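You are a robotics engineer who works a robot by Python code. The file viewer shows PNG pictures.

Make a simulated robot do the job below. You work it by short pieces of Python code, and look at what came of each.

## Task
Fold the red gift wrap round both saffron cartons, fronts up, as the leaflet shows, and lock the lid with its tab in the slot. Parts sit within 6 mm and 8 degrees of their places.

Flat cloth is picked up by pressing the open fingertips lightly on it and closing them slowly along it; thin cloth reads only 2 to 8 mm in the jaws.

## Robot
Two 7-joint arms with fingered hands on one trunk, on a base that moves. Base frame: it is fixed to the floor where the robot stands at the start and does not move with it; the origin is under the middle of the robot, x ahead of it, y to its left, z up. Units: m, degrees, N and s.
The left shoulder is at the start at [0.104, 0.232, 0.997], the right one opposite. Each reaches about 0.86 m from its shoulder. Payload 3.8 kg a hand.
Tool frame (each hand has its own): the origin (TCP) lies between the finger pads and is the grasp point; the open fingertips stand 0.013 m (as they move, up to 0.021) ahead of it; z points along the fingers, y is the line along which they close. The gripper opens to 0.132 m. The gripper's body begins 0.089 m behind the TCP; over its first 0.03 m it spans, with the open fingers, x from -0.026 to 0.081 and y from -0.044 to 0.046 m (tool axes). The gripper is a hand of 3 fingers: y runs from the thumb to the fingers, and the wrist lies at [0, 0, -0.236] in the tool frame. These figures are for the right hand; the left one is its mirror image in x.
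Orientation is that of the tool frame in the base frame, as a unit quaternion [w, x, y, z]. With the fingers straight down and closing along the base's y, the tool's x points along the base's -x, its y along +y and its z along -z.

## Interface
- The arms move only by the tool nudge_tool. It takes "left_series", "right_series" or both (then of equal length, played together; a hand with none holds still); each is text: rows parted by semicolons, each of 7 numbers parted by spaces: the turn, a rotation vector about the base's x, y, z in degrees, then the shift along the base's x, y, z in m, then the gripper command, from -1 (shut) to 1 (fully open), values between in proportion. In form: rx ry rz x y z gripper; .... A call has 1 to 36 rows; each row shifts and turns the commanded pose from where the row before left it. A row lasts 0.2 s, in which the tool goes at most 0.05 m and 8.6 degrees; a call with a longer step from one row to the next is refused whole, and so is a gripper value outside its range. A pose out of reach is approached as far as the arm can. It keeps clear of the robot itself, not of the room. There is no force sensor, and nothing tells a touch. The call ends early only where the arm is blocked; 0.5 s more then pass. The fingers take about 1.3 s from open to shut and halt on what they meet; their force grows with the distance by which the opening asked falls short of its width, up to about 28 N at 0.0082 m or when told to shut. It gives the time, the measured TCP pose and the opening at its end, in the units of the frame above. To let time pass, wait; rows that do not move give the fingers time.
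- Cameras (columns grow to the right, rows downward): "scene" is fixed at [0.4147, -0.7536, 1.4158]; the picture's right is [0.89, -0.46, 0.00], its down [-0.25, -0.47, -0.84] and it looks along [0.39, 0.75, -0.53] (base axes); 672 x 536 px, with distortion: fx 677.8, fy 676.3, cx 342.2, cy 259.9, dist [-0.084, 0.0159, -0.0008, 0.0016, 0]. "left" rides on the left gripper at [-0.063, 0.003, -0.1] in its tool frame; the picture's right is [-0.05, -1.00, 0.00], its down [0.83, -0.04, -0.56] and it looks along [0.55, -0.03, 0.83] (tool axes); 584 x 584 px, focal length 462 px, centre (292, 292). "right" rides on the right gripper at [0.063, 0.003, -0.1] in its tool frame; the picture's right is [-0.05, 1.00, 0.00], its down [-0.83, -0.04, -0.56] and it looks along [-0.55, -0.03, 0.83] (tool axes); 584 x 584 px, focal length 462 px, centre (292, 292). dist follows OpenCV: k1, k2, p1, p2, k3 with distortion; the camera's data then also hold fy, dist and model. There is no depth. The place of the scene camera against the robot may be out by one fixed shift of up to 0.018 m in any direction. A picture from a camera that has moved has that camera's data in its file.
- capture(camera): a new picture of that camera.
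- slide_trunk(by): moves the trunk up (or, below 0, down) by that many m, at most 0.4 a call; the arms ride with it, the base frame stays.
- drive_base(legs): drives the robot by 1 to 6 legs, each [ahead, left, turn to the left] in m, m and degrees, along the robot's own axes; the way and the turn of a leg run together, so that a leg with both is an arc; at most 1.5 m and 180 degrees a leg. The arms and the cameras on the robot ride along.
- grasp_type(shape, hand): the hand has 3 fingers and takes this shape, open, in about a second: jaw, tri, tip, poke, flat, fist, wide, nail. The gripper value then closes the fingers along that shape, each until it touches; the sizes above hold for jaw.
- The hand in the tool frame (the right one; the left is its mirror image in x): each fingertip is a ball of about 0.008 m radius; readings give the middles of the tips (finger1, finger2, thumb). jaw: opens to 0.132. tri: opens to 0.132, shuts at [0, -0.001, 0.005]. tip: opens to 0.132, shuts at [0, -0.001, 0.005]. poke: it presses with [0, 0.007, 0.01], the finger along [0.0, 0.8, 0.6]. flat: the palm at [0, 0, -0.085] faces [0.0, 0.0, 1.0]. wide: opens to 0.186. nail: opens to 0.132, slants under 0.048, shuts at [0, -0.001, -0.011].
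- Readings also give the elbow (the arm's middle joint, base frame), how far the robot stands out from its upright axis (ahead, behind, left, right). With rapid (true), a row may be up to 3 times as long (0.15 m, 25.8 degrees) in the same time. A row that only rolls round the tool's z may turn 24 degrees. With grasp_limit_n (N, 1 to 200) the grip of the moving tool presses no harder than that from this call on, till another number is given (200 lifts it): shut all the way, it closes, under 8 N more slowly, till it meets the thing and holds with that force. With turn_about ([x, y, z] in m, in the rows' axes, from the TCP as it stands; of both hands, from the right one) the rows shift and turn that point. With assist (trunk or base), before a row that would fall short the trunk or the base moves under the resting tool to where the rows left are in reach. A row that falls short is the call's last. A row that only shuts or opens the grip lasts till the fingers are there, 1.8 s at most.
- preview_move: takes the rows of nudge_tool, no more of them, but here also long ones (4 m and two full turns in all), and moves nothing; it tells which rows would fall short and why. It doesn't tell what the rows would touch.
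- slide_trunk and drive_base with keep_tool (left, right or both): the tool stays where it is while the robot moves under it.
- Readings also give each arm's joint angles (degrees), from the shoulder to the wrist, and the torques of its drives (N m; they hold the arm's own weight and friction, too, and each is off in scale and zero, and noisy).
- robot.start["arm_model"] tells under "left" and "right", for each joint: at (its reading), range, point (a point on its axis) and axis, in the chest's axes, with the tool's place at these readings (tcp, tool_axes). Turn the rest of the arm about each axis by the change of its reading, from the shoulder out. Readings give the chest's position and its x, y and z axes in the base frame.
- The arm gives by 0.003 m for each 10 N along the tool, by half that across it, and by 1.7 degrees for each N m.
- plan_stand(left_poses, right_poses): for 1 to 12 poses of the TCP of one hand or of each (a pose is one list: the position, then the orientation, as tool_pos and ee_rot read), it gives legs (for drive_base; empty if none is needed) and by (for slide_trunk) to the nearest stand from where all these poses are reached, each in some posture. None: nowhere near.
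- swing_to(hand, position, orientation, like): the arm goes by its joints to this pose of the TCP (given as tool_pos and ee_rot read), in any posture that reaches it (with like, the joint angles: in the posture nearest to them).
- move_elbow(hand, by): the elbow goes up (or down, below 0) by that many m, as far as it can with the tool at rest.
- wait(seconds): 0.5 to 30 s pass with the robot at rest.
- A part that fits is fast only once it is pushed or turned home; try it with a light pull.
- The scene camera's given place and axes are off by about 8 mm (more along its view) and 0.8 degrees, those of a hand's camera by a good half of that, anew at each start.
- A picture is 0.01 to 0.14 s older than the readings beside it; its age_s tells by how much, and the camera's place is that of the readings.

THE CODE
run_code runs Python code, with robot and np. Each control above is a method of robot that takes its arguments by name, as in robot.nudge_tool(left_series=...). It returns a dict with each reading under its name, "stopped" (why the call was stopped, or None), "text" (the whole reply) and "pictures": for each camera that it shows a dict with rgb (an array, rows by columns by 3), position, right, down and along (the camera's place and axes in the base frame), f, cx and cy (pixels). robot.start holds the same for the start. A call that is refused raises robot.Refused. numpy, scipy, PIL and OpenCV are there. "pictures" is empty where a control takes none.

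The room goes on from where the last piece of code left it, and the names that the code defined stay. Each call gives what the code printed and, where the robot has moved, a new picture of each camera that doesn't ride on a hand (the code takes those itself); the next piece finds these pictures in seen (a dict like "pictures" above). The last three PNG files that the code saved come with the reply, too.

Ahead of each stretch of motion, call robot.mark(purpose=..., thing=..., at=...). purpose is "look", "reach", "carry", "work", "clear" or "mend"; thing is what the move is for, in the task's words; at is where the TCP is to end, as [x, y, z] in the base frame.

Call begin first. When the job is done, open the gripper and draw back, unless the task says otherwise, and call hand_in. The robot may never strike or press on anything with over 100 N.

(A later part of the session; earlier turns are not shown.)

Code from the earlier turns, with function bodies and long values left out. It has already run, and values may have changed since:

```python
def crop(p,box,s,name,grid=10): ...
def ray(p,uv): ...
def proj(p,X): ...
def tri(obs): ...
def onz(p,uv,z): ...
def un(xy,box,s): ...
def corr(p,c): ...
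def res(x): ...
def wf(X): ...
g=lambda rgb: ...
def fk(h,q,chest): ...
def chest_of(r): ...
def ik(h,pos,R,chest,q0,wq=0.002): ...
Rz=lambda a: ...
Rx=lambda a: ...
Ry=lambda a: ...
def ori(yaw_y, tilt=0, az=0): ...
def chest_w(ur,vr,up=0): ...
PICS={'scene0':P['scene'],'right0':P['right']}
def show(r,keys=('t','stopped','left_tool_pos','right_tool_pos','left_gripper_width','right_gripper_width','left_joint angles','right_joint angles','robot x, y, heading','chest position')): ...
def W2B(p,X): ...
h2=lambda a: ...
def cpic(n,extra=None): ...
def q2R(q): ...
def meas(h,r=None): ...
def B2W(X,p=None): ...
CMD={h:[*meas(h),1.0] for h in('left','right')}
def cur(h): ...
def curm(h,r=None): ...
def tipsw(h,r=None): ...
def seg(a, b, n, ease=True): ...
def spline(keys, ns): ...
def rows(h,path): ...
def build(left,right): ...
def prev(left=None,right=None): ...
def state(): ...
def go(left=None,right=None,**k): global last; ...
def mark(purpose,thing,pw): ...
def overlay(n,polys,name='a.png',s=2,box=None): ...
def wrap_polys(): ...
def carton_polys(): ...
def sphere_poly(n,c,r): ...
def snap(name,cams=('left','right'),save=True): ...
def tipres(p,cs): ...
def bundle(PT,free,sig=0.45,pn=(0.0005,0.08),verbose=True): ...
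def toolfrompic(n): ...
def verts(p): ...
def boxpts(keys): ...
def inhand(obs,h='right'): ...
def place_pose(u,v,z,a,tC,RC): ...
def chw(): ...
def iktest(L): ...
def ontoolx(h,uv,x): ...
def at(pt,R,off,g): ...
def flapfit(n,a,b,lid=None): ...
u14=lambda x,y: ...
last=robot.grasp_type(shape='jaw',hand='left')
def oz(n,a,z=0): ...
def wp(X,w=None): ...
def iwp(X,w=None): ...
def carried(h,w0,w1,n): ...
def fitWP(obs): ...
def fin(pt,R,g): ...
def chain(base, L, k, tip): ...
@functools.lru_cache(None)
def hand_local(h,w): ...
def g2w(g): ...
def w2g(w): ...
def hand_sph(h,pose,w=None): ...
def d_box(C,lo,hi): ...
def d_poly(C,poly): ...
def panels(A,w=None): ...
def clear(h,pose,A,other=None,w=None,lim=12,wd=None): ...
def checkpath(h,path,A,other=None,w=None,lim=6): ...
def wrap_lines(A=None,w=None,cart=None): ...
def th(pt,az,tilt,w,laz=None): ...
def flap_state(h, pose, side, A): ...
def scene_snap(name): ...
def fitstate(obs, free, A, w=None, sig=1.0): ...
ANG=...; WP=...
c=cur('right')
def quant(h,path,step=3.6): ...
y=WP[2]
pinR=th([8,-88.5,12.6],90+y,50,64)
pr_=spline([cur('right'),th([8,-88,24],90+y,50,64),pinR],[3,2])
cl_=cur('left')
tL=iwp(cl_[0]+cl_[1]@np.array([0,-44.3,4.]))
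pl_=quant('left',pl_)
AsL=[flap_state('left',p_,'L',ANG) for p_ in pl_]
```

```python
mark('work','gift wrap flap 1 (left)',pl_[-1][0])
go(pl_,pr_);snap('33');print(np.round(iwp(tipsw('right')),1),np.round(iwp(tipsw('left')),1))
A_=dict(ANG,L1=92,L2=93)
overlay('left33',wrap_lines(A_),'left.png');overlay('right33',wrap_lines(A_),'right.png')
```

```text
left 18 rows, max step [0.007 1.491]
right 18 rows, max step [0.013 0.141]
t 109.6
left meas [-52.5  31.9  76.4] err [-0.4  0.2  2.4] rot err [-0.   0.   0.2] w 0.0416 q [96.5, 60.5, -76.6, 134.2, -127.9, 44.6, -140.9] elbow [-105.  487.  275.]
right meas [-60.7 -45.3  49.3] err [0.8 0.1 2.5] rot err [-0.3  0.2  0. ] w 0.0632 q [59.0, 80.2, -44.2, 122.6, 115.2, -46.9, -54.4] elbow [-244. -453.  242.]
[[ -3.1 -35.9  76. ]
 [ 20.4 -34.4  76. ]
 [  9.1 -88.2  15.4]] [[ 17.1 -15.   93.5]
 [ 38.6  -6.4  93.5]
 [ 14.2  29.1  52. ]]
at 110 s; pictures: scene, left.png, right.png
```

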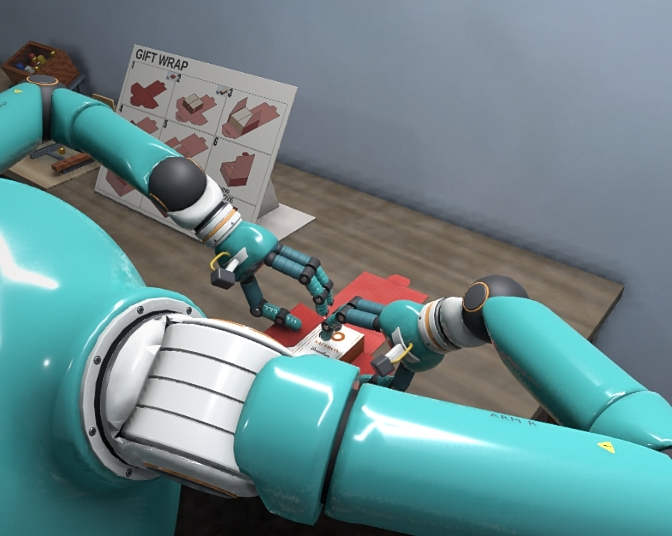

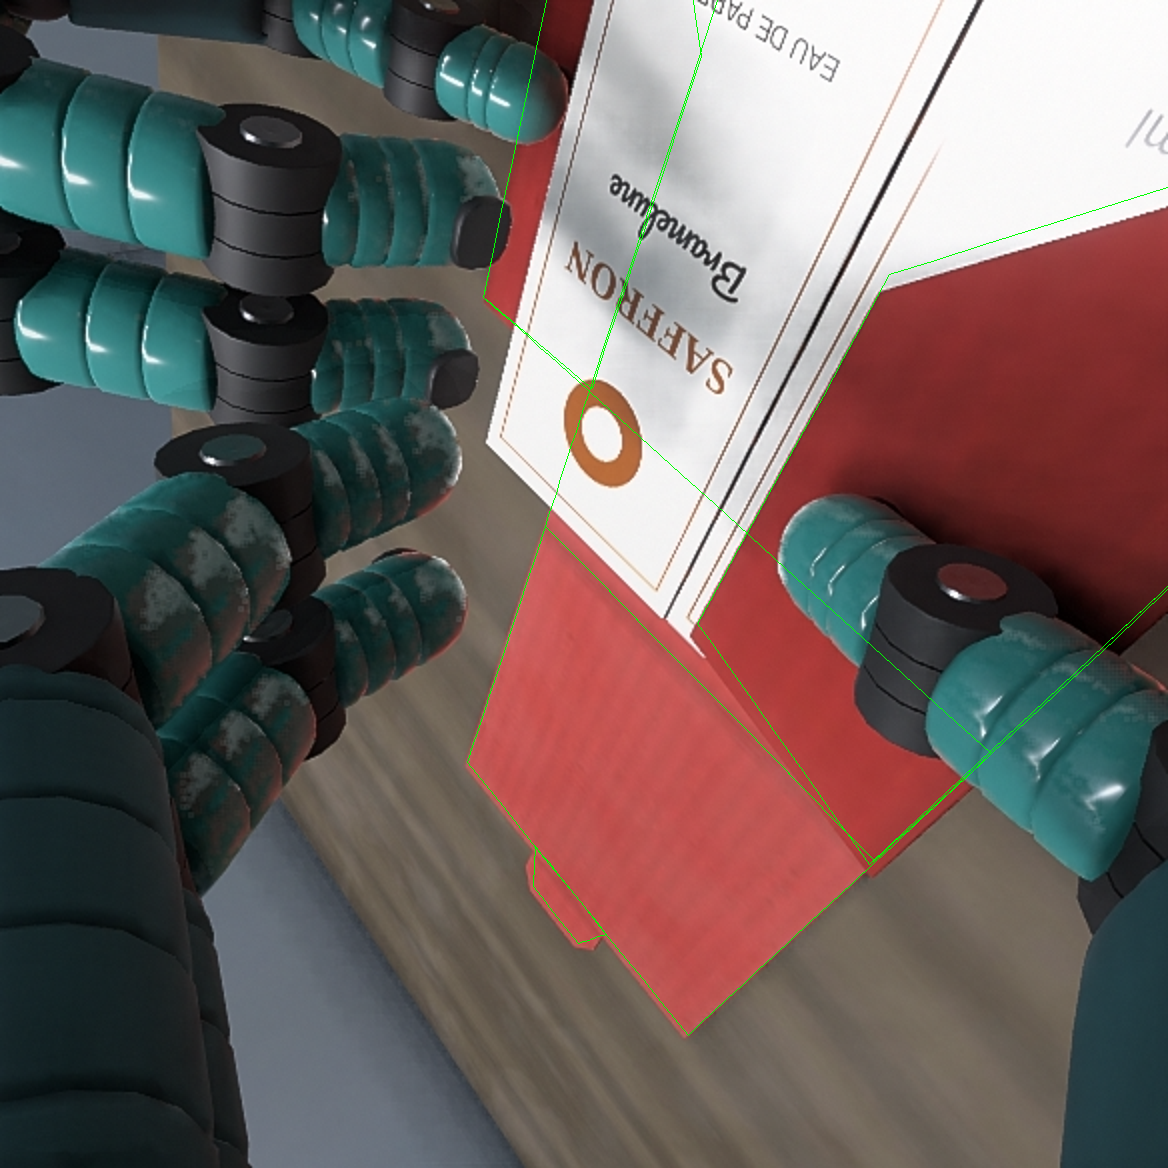

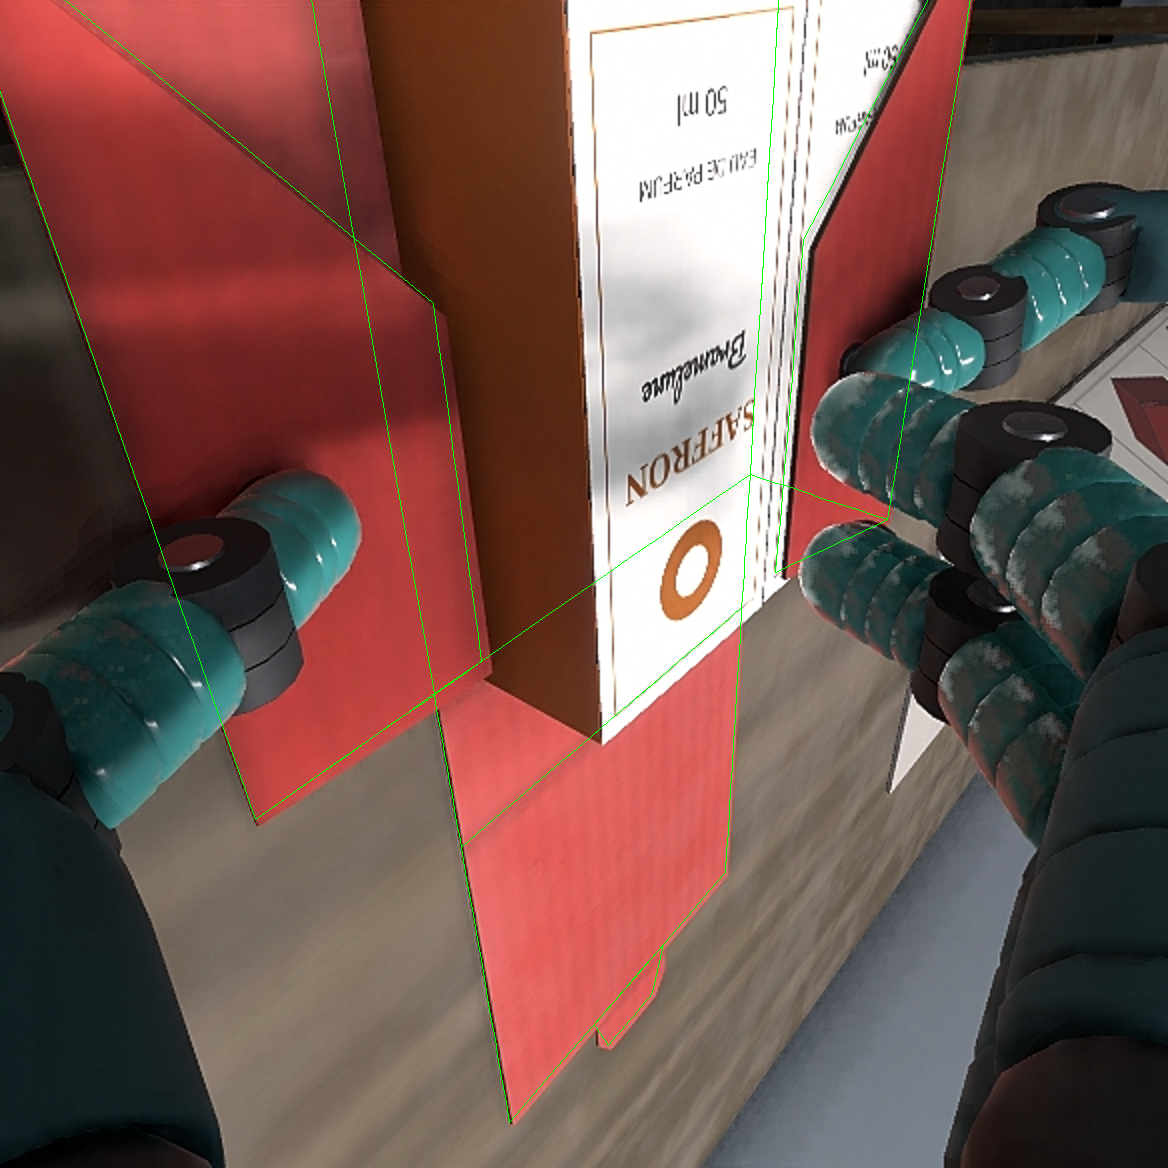

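```python
cr=th([8,-105,11.2],90+y,50,64)
pr_=spline([cur('right'),th([8,-92,20],90+y,50,64),th([8,-104,18],90+y,50,64),cr],[2,2,2])
cl_=cur('left')
mark('mend','gift wrap flap 1 (right)',cr[0])
go([(cl_[0]+[0,0,-1.2],cl_[1],cl_[2])],pr_);snap('34',cams=('right',));print(np.round(iwp(tipsw('right')),1))
overlay('right34',wrap_lines(A_),'right.png')
```

```text
left 6 rows, max step [0.001 0.   ]
right 6 rows, max step [0.006 0.   ]
t 111.0
left meas [-52.6  31.8  75.9] err [-0.4  0.1  3.1] rot err [0.1 0.  0.2] w 0.0418 q [96.4, 60.5, -76.6, 134.2, -128.1, 44.6, -140.9] elbow [-105.  489.  276.]
right meas [-60.3 -63.5  46.5] err [ 0.5 -1.6  1.1] rot err [-0.3  0.1 -0. ] w 0.063 q [56.3, 82.0, -42.2, 121.5, 118.1, -47.7, -58.6] elbow [-251. -458.  244.]
[[  -3.5  -54.1   73.1]
 [  20.   -52.6   73.2]
 [   7.8 -106.4   13.9]]
at 111 s; pictures: scene, right.png
```

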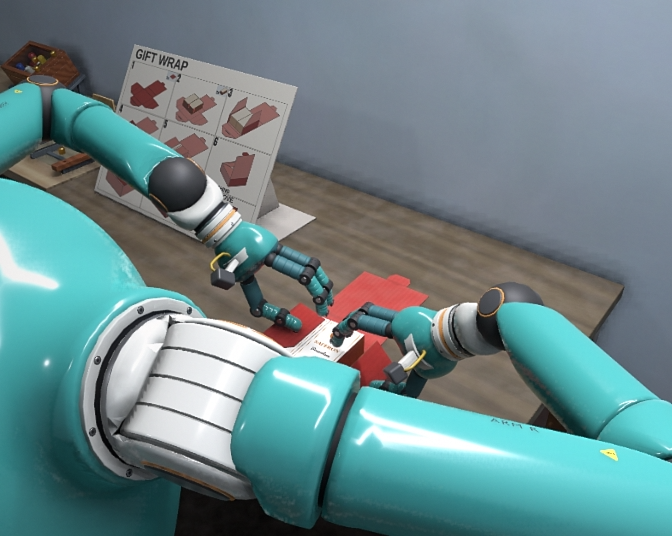

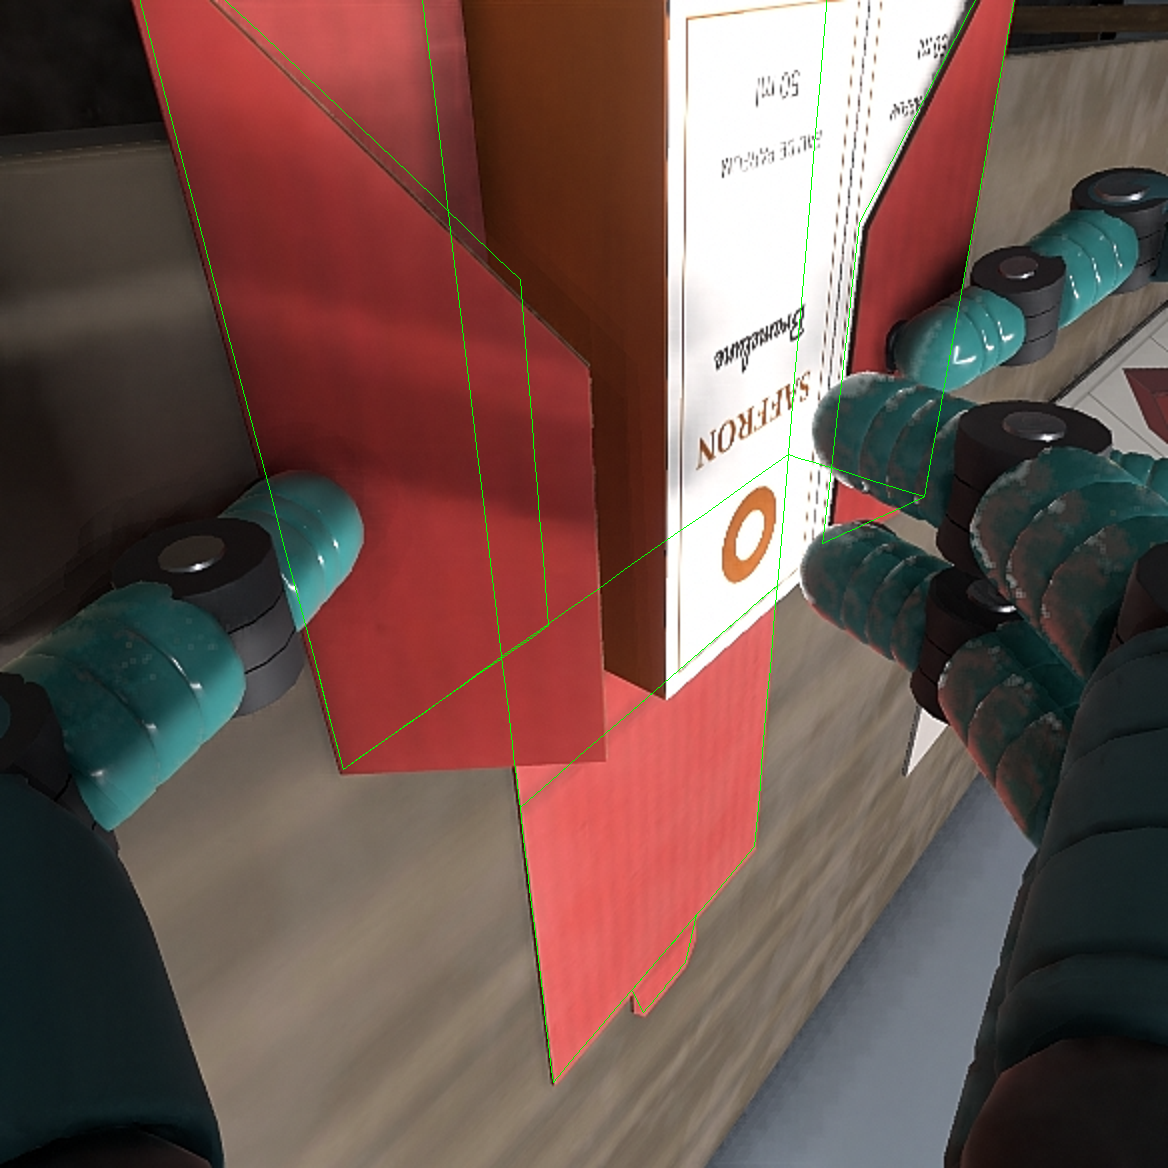

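```python
ANG=A_
WP,ANG=fitstate([('right34','R2',3,(589,367)),('right34','R2',2,(605,761)),('right34','R2',1,(342,774)),('right34','B2',2,(756,850)),('right34','B2',3,(555,1084)),('right34','L2',3,(865,230)),
('left33','L2',3,(881,291)),('left33','L2',2,(691,636)),('left33','L2',1,(874,875)),('left33','B2',2,(686,1037)),('left33','B2',3,(467,764))],['R1','R2','L1','L2'],dict(ANG,R2=140))
print(np.round(iwp(panels(ANG)['R2']),1),np.round(iwp(panels(ANG)['L2']),1))
print('carton',[np.round(iwp(oz('right34',a,0.7)),1) for a in[(461,0),(484,235)]],[np.round(iwp(oz('right34',a,38.5)),1) for a in[(667,699),(667,0)]],[np.round(iwp(oz('left33',a,38.5)),1) for a in[(485,440),(665,618)]])
```

```text
WP [-71.   19.3   2.3] {'R1': 0.5, 'R2': 122.2, 'L1': 90.6, 'L2': 92.3} res [-0.8  0.5  0.3 -0.5  0.9  0.3 -0.9 -0.4 -0.9  0.3  1.2 -0.4  0.8 -0.1  0.5 -0.  -1.7 -0.3  0.7  0.1 -0.1  0.6]
[[ -65.7 -102.5    0.4]
 [  65.7 -102.5    0.4]
 [  57.7  -75.6   42.2]
 [ -13.8  -75.6   42.2]] [[-65.7  59.7  42.3]
 [ 65.7  59.7  42.3]
 [ 57.7  10.1  39.8]
 [-13.8  10.1  39.8]]
carton [array([-54.6, -53.5,   0.7]), array([-21.3, -53.6,   0.7])] [array([ 61.2, -53. ,  38.5]), array([-53.9, -53.9,  38.5])] [array([ 61.4, -53.4,  38.5]), array([61.1,  3.1, 38.5])]
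at 111 s; pictures: none, as the robot has not moved
```

```python
def fg(pt,az,tilt,w,laz=None):
    R=ori(az,tilt,az if laz is None else laz);return at(wp(pt),R,np.array([0,w/2+8.3,5.]),w2g(w))
y=WP[2];T0=np.array([-105.,11.2+2])
stepA=[]
for f in[(-57,66),(-60.5,58),(-63,49.5),(-64.7,41),(-65.7,31.5)]:
    d=np.array(f)-T0;w_=np.linalg.norm(d)-17.6;tl=np.degrees(np.arctan2(d[1],d[0]))+1
    stepA.append(th([7,-105,11.4],90+y,tl,w_));print(round(w_,1),round(tl,1),clear('right',stepA[-1],ANG,cur('left'),lim=8))
w_=g2w(stepA[-1][2]);w_=(stepA[-1][2]+1)*66
stepB=spline([stepA[-1],fg([7,-73,35],90+y,11,w_),fg([7,-87,38.5],90+y,0,w_),fg([7,-106,40],90+y,-9,w_),fg([7,-125,33],90+y,-15,w_),fg([7,-138,19],90+y,-18,w_)],[2,2,2,2,3])
checkpath('right',stepB,dict(ANG,R2=0),[cur('left')],lim=8)
r=prev(None,stepA+stepB)
if 'every row' in r['text']:
    mark('mend','gift wrap flap 1 (right)',stepB[-1][0])
    go(None,stepA);snap('35',cams=('right',));print(np.round(iwp(tipsw('right')),1))
```

```text
53.8 48.7 {'table': (4.2, 'thumb'), 'R1': (2.4, 'thumb'), 'R2': (-0.7, 'thumb')}
45.5 46.2 {'table': (4.1, 'thumb'), 'R1': (2.4, 'thumb'), 'R2': (-0.7, 'thumb')}
37.9 41.8 {'table': (4.3, 'thumb'), 'cartons': (3.5, 'finger'), 'R1': (2.5, 'thumb'), 'R2': (-0.7, 'thumb')}
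31.4 35.6 {'table': (4.4, 'thumb'), 'cartons': (-0.4, 'finger'), 'R1': (2.6, 'thumb'), 'R2': (-0.8, 'thumb')}
25.8 26.0 {'table': (4.2, 'thumb'), 'cartons': (-4.2, 'finger'), 'R1': (2.5, 'thumb'), 'R2': (-0.6, 'thumb')}
right 0 [-60. -70.  31.] {'cartons': (-1.4, 'finger')}
right 1 [-60. -75.  36.] {'cartons': (2.2, 'finger')}
right 2 [-60. -81.  40.] {'cartons': (6.7, 'finger')}
right 16 rows, max step [0.01 9.63]
every row is in reach
right fingertips at the last pose, as now bent (base frame): [[0.761, -0.218, 0.794], [0.782, -0.206, 0.793], [0.806, -0.279, 0.819]]
right 5 rows, max step [0.005 9.63 ]
Traceback (most recent call last):
  File "code67", line 15, in <module>
    go(None,stepA);snap('35',cams=('right',));print(np.round(iwp(tipsw('right')),1))
    ~~^^^^^^^^^^^^
  File "code10", line 55, in go
    kw,end=build(left,right);r=robot.nudge_tool(**kw,**k);last=r
                               ~~~~~~~~~~~~~~~~^^^^^^^^^^
Refused: row 5 steps farther than a row can; nothing moved
at 111 s; pictures: scene
```

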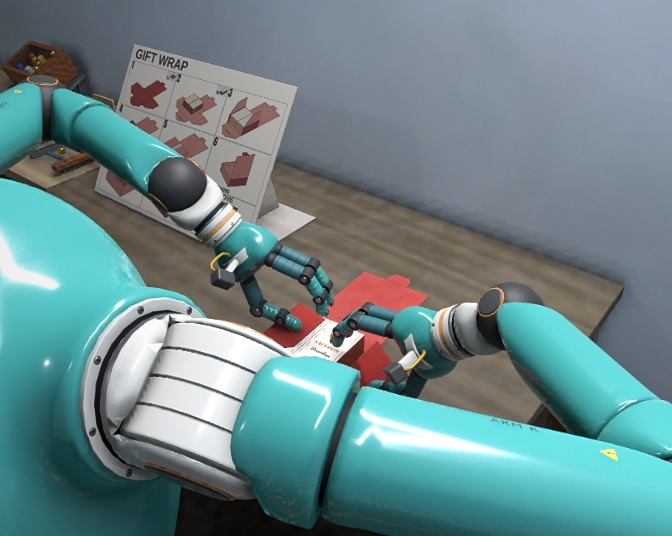

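```python
CB=[(-56,-53.6,0),(62,59,38.3)]
def clear(h,pose,A,other=None,w=None,lim=12,wd=None):
    C,r,tag=hand_sph(h,pose,wd);o={}
    def put(k,d): i=np.argmin(d-r);o[k]=(round(float((d-r)[i]),1),str(tag[i]))
    put('table',d_box(C,(-109,-270,-26),(385,700,-0.5)));put('cartons',d_box(iwp(C,w),*CB))
    put('leaflet',d_poly(C,[(62,263,0),(66,688,0),(222,688,262),(218,263,262)]))
    for k,v in panels(A,w).items(): put(k,d_poly(C,v)-0.5)
    if other is not None:
        C2,r2,t2=hand_sph('left' if h=='right' else 'right',other);put('other',(np.linalg.norm(C[:,None]-C2[None],axis=2)-r2[None]).min(1))
    return {k:v for k,v in o.items() if v[0]<lim}
stepA=[]
for f in[(-57,66),(-60.5,58),(-63.5,50),(-65.5,42),(-67,34)]:
    d=np.array(f)-T0;w_=np.linalg.norm(d)-17.6;tl=np.degrees(np.arctan2(d[1],d[0]))+1
    stepA.append(th([7,-105,11.4],90+y,tl,w_));print(round(w_,1),round(tl,1),clear('right',stepA[-1],ANG,cur('left'),lim=8))
stepB=spline([stepA[-1],fg([7,-74,35.5],90+y,14,w_),fg([7,-87,38.5],90+y,2,w_),fg([7,-106,40],90+y,-8,w_),fg([7,-125,33],90+y,-15,w_),fg([7,-138,19],90+y,-18,w_)],[2,2,2,2,3])
checkpath('right',stepB,dict(ANG,R2=0),[cur('left')],lim=8)
mark('mend','gift wrap flap 1 (right)',stepB[-1][0])
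go(None,stepA);snap('35',cams=('right',));print(np.round(iwp(tipsw('right')),1))
```

```text
53.8 48.7 {'table': (3.5, 'thumb'), 'R1': (2.4, 'thumb'), 'R2': (-0.7, 'thumb')}
45.5 46.2 {'table': (3.4, 'thumb'), 'R1': (2.4, 'thumb'), 'R2': (-0.7, 'thumb')}
37.9 42.6 {'table': (3.6, 'thumb'), 'cartons': (5.7, 'finger'), 'R1': (2.5, 'thumb'), 'R2': (-0.7, 'thumb')}
31.3 37.1 {'table': (3.7, 'thumb'), 'cartons': (3.7, 'finger'), 'R1': (2.6, 'thumb'), 'R2': (-0.8, 'thumb')}
25.7 29.7 {'table': (3.5, 'thumb'), 'cartons': (1.5, 'finger'), 'R1': (2.5, 'thumb'), 'R2': (-0.6, 'thumb')}
right 0 [-60. -72.  31.] {'cartons': (3.5, 'finger')}
right 1 [-60. -76.  35.] {'cartons': (6.0, 'finger')}
right 5 rows, max step [0.005 7.401]
t 112.5
left meas [-52.8  31.9  75.9] err [-0.7  0.2  3.1] rot err [-0.   0.   0.2] w 0.0421 q [96.4, 60.5, -76.5, 134.3, -128.1, 44.7, -140.9] elbow [-107.  484.  275.]
right meas [-60.3 -68.1  27.5] err [ 0.1 -0.1  1.6] rot err [-0.2  0.4  0. ] w 0.035 q [71.8, 78.9, -52.7, 126.1, 96.1, -59.7, -33.2] elbow [-210. -436.  258.]
[[  -4.6  -65.7   35.6]
 [  19.2  -66.3   35.8]
 [   6.3 -106.1   15.4]]
at 113 s; pictures: scene, right.png
```

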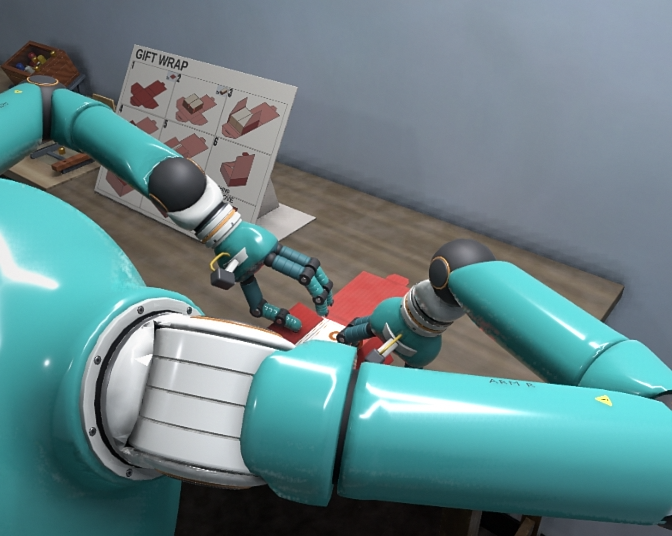

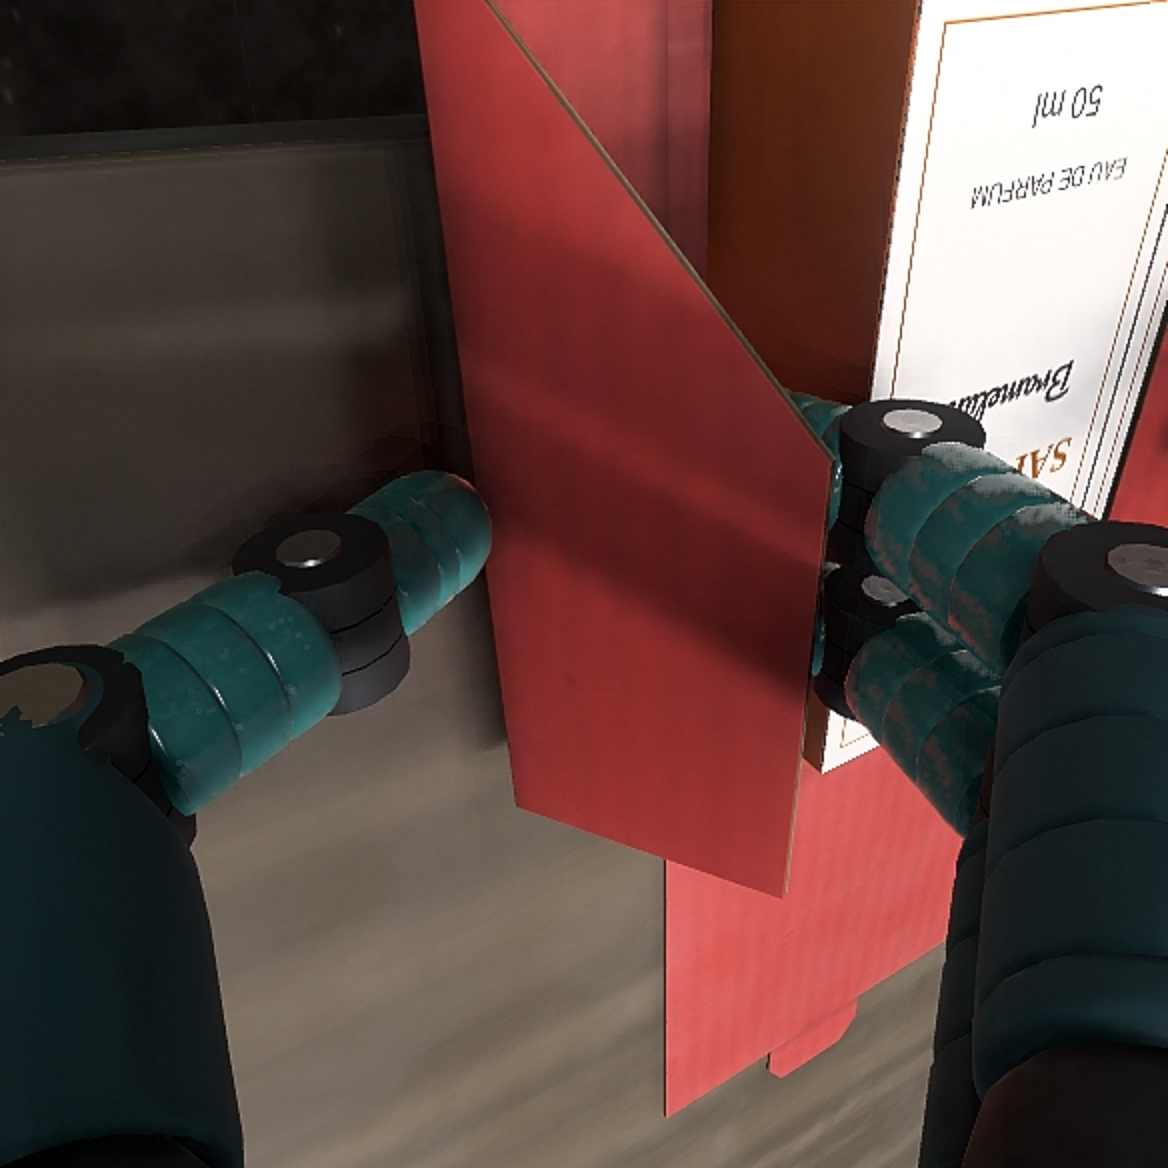

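```python
WP,ANG=fitstate([('right35','R2',3,(832,460)),('right35','R2',2,(783,897)),('right35','R2',1,(517,806)),('right35','B2',3,(665,1116))],['R1','R2'],dict(ANG,R1=15,R2=110))
print(np.round(iwp(panels(ANG)['R2']),1));print(clear('right',(curm('right')[0],curm('right')[1],w2g(27)),ANG))
```

```text
WP [-71.8  20.8   2.3] {'R1': 18.5, 'R2': 98.9} res [-0.4 -0.3  0.1 -0.1  0.8  0.3 -0.3  0.2]
[[ -65.7 -100.3   13.4]
 [  65.7 -100.3   13.4]
 [  57.7  -77.4   57.5]
 [ -13.8  -77.4   57.5]]
{'table': (5.0, 'thumb'), 'cartons': (3.2, 'finger'), 'R1': (-1.9, 'thumb'), 'R2': (-1.9, 'thumb')}
at 113 s; pictures: none, as the robot has not moved
```

```python
go(None,stepB);snap('36');print(np.round(iwp(tipsw('right')),1))
```

```text
right 11 rows, max step [0.01  7.847]
t 115.6
left meas [-52.8  32.1  75.9] err [-0.6  0.4  3.1] rot err [-0.   0.   0.2] w 0.0411 q [96.2, 60.5, -76.7, 134.1, -128.2, 44.6, -140.9] elbow [-109.  486.  276.]
right meas [ -57.3 -136.7   29.8] err [ 0.3  0.1 -0.5] rot err [-0.1 -0.  -0.2] w 0.026 q [97.9, 63.1, -74.5, 125.6, 81.0, -101.7, -7.7] elbow [-118. -354.  289.]
[[  -4.  -139.6   18.5]
 [  20.  -139.3   18.6]
 [   8.1 -181.    32.9]]
at 116 s; pictures: scene, left.png, right.png
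```

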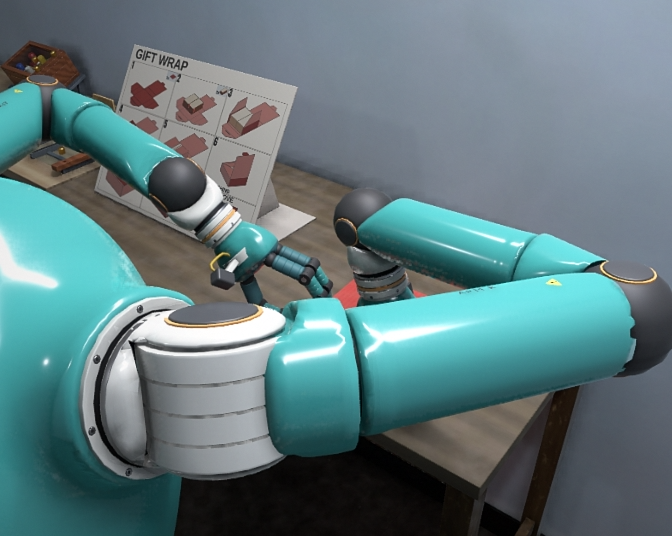

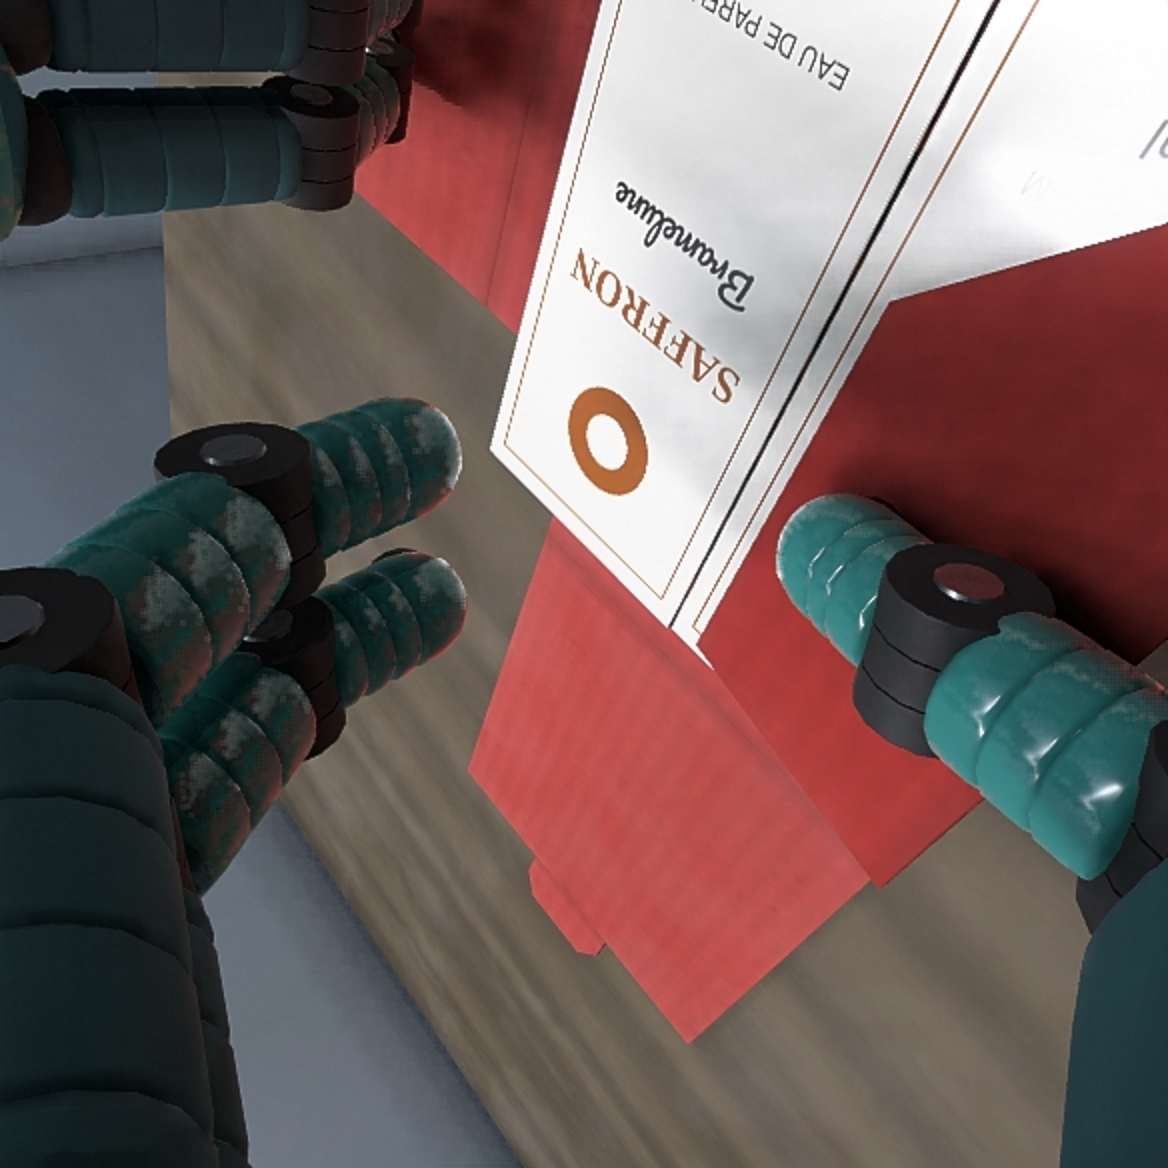

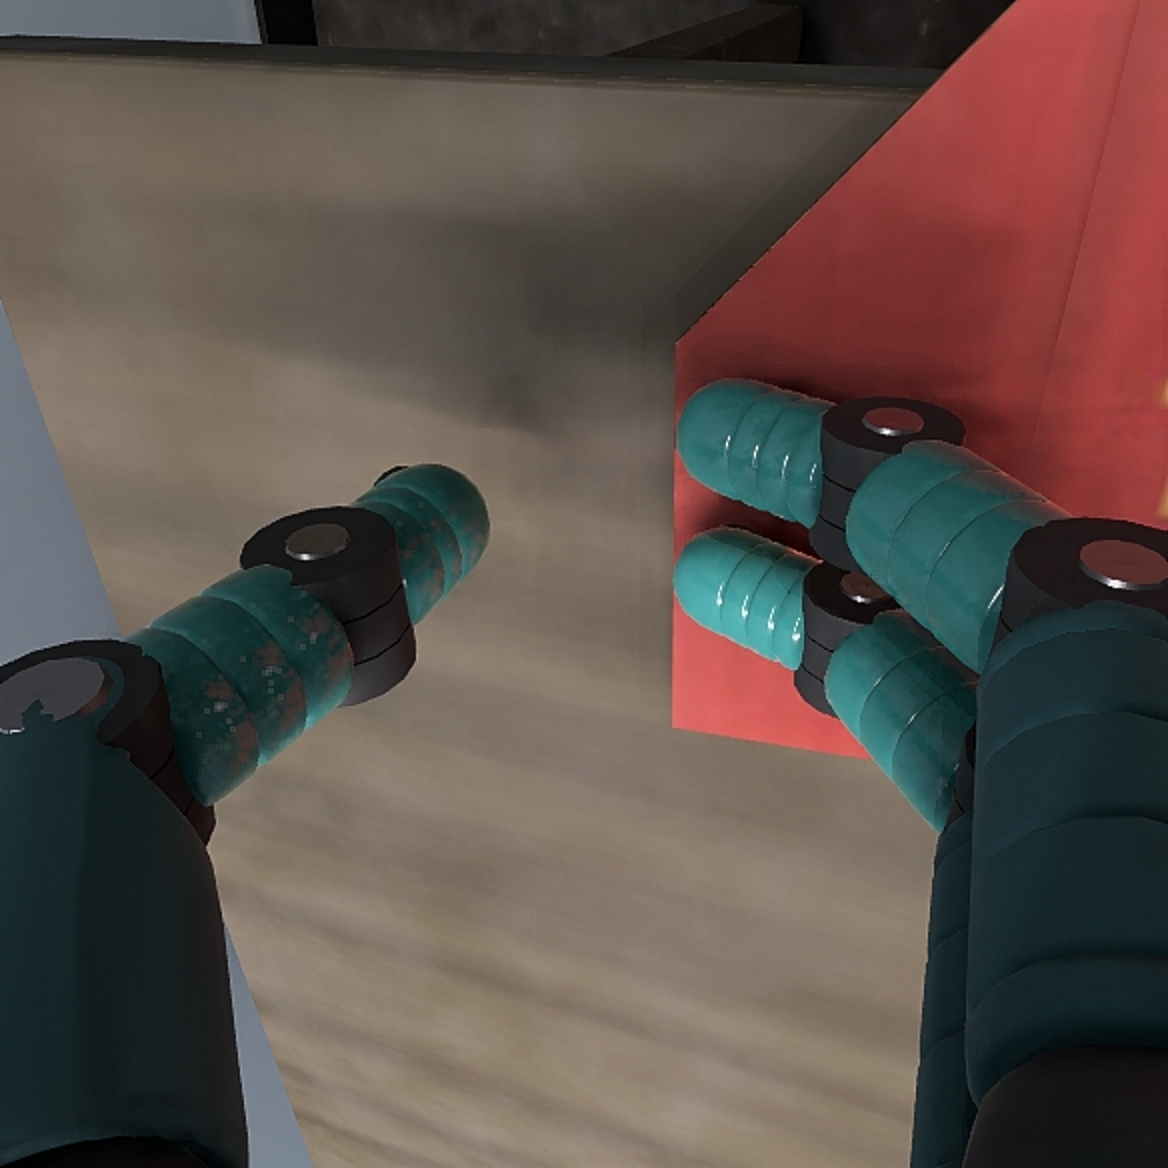

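```python
w_=(cur('right')[2]+1)*66
pr_=spline([cur('right'),fg([7,-156,24],90+y,-10,w_),fg([7,-166,44],90+y,12,w_),th([7,-182,24],90+y,48,60)],[2,4,6])
pr_=quant('right',pr_)
checkpath('right',pr_,dict(ANG,R1=0,R2=0),[cur('left')],lim=5)
mark('mend','gift wrap flap 1 (right)',pr_[-1][0])
go(None,pr_);snap('37')
```

```text
right 12 rows, max step [0.011 6.   ]
t 118.5
left meas [-51.3  31.9  76.1] err [0.8 0.1 3.3] rot err [-0.   0.   0.2] w 0.0422 q [95.7, 60.2, -76.9, 133.8, -128.7, 44.3, -141.0] elbow [-106.  487.  279.]
right meas [ -59.  -136.3   54.4] err [-0.4  1.2 -1.5] rot err [-0.1  0.4 -0.1] w 0.0589 q [65.8, 95.8, -58.8, 117.0, 138.6, -47.5, -80.9] elbow [-278. -472.  327.]
at 118 s; pictures: scene, left.png, right.png
```

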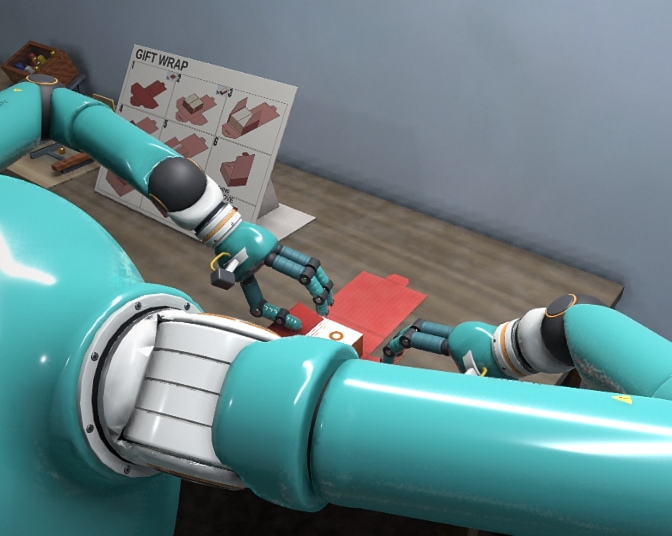

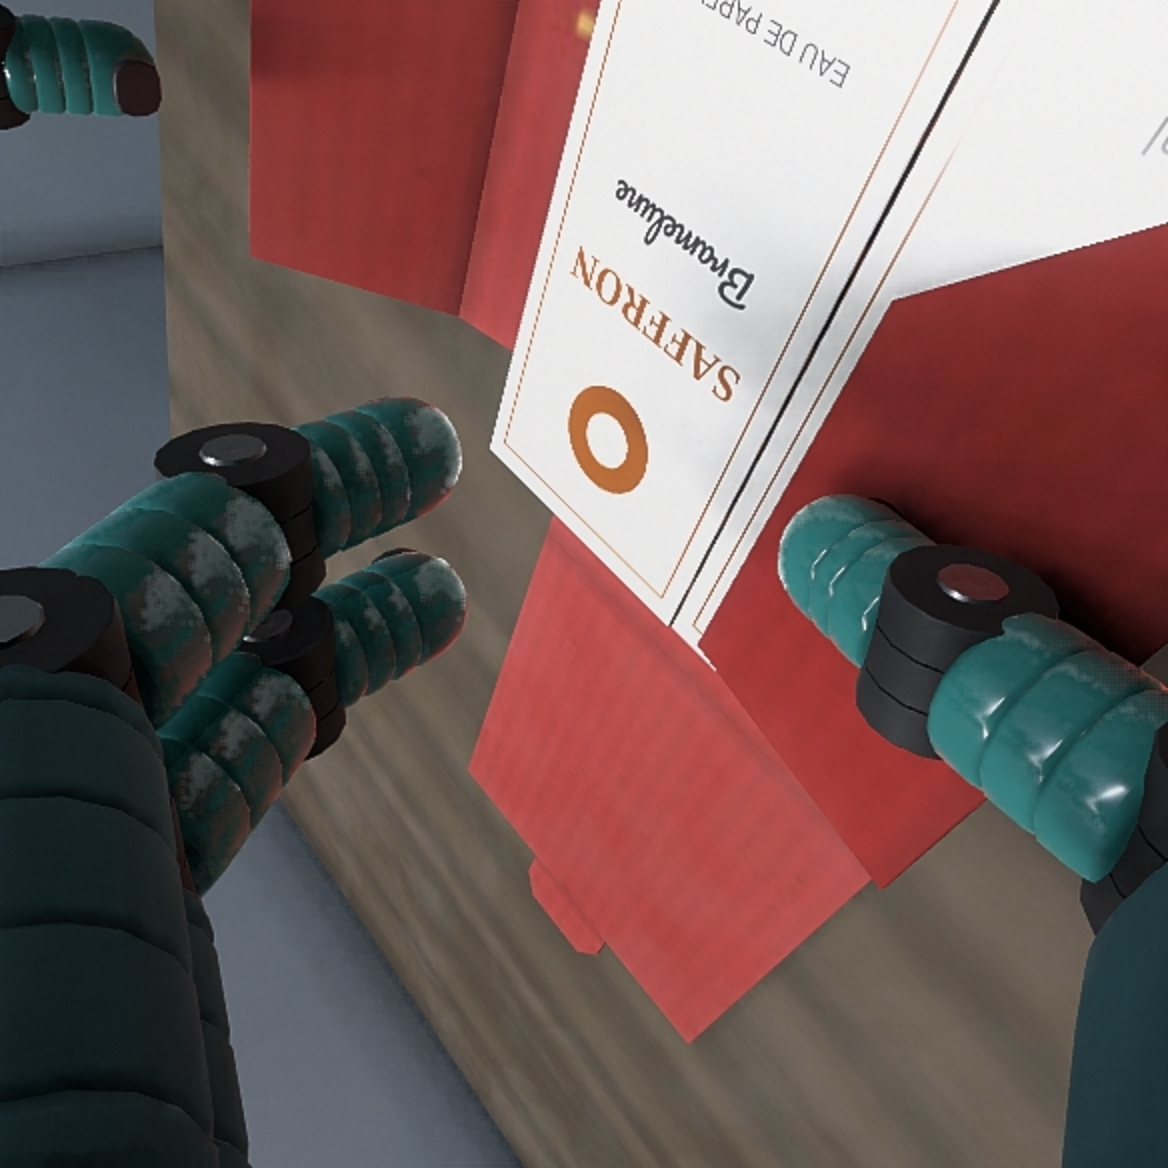

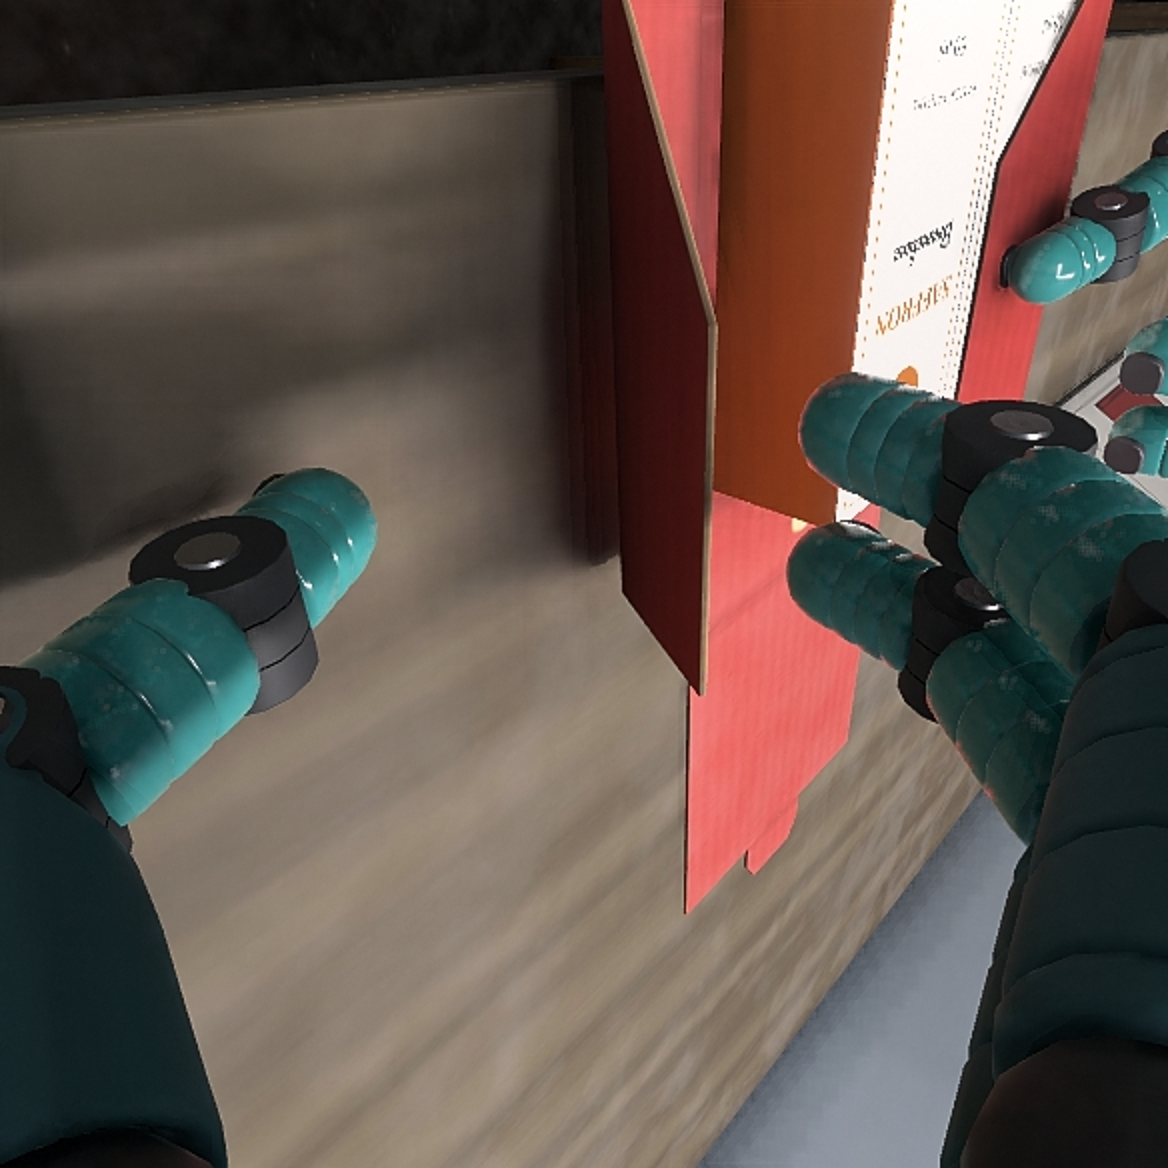

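```python
import inspect
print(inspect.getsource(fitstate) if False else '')
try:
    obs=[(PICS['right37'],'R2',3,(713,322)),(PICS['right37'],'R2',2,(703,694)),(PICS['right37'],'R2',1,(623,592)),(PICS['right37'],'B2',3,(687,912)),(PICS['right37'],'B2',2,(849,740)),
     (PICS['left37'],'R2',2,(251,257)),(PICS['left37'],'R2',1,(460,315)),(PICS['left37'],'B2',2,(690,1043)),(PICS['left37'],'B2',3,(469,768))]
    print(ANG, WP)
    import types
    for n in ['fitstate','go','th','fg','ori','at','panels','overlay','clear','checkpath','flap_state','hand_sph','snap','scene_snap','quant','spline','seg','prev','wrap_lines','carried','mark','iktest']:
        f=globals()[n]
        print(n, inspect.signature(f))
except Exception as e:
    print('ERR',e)
state()
```

```text
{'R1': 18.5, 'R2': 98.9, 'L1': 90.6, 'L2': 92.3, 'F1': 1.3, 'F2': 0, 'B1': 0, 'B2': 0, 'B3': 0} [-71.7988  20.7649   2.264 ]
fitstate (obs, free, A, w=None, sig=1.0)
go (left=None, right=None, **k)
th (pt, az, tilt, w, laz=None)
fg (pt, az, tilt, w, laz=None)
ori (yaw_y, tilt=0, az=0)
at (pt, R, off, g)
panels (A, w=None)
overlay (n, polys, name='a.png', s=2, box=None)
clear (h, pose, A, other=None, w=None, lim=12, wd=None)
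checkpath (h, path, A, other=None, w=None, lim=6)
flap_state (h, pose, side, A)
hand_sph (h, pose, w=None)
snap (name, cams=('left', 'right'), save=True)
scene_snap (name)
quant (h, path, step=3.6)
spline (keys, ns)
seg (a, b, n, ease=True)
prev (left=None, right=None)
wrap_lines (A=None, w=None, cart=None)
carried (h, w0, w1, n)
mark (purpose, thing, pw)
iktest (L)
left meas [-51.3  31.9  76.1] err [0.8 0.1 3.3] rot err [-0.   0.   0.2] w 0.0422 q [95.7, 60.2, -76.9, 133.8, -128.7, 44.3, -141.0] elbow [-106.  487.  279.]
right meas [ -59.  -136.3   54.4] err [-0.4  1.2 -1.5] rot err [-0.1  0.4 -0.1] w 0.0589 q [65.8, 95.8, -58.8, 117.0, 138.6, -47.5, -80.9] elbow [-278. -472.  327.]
at 118 s; pictures: none, as the robot has not moved
```

```python
obs=[('right37','R2',3,(713,322)),('right37','R2',2,(703,694)),('right37','R2',1,(623,592)),('right37','B2',3,(687,912)),('right37','B2',2,(849,740)),
     ('left37','R2',2,(251,257)),('left37','R2',1,(460,315)),('left37','B2',2,(690,1043)),('left37','B2',3,(469,768))]
A0=dict(ANG); A0['R1']=18;A0['R2']=40
try:
    r=fitstate(obs,['R1','R2'],A0)
    print(r)
except Exception as e:
    print('ERR',repr(e))
    obs2=[(PICS[o[0]],)+o[1:] for o in obs]
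    r=fitstate(obs2,['R1','R2'],A0); print(r)
snap('38'); 
```

```text
WP [-71.1  21.5   2.3] {'R1': 13.5, 'R2': 45.0} res [ 0.1  0.6  0.3 -0.2 -0.1 -0.4 -0.1  0.6 -0.8 -0.1  0.2 -0.8 -0.1 -0.1  0.2  0.3  0.1  0.5]
(array([-71.1085,  21.5292,   2.3041]), {'R1': 13.5, 'R2': 45.0, 'L1': 90.6, 'L2': 92.3, 'F1': 1.3, 'F2': 0, 'B1': 0, 'B2': 0, 'B3': 0})
at 118 s; pictures: left.png, right.png
```

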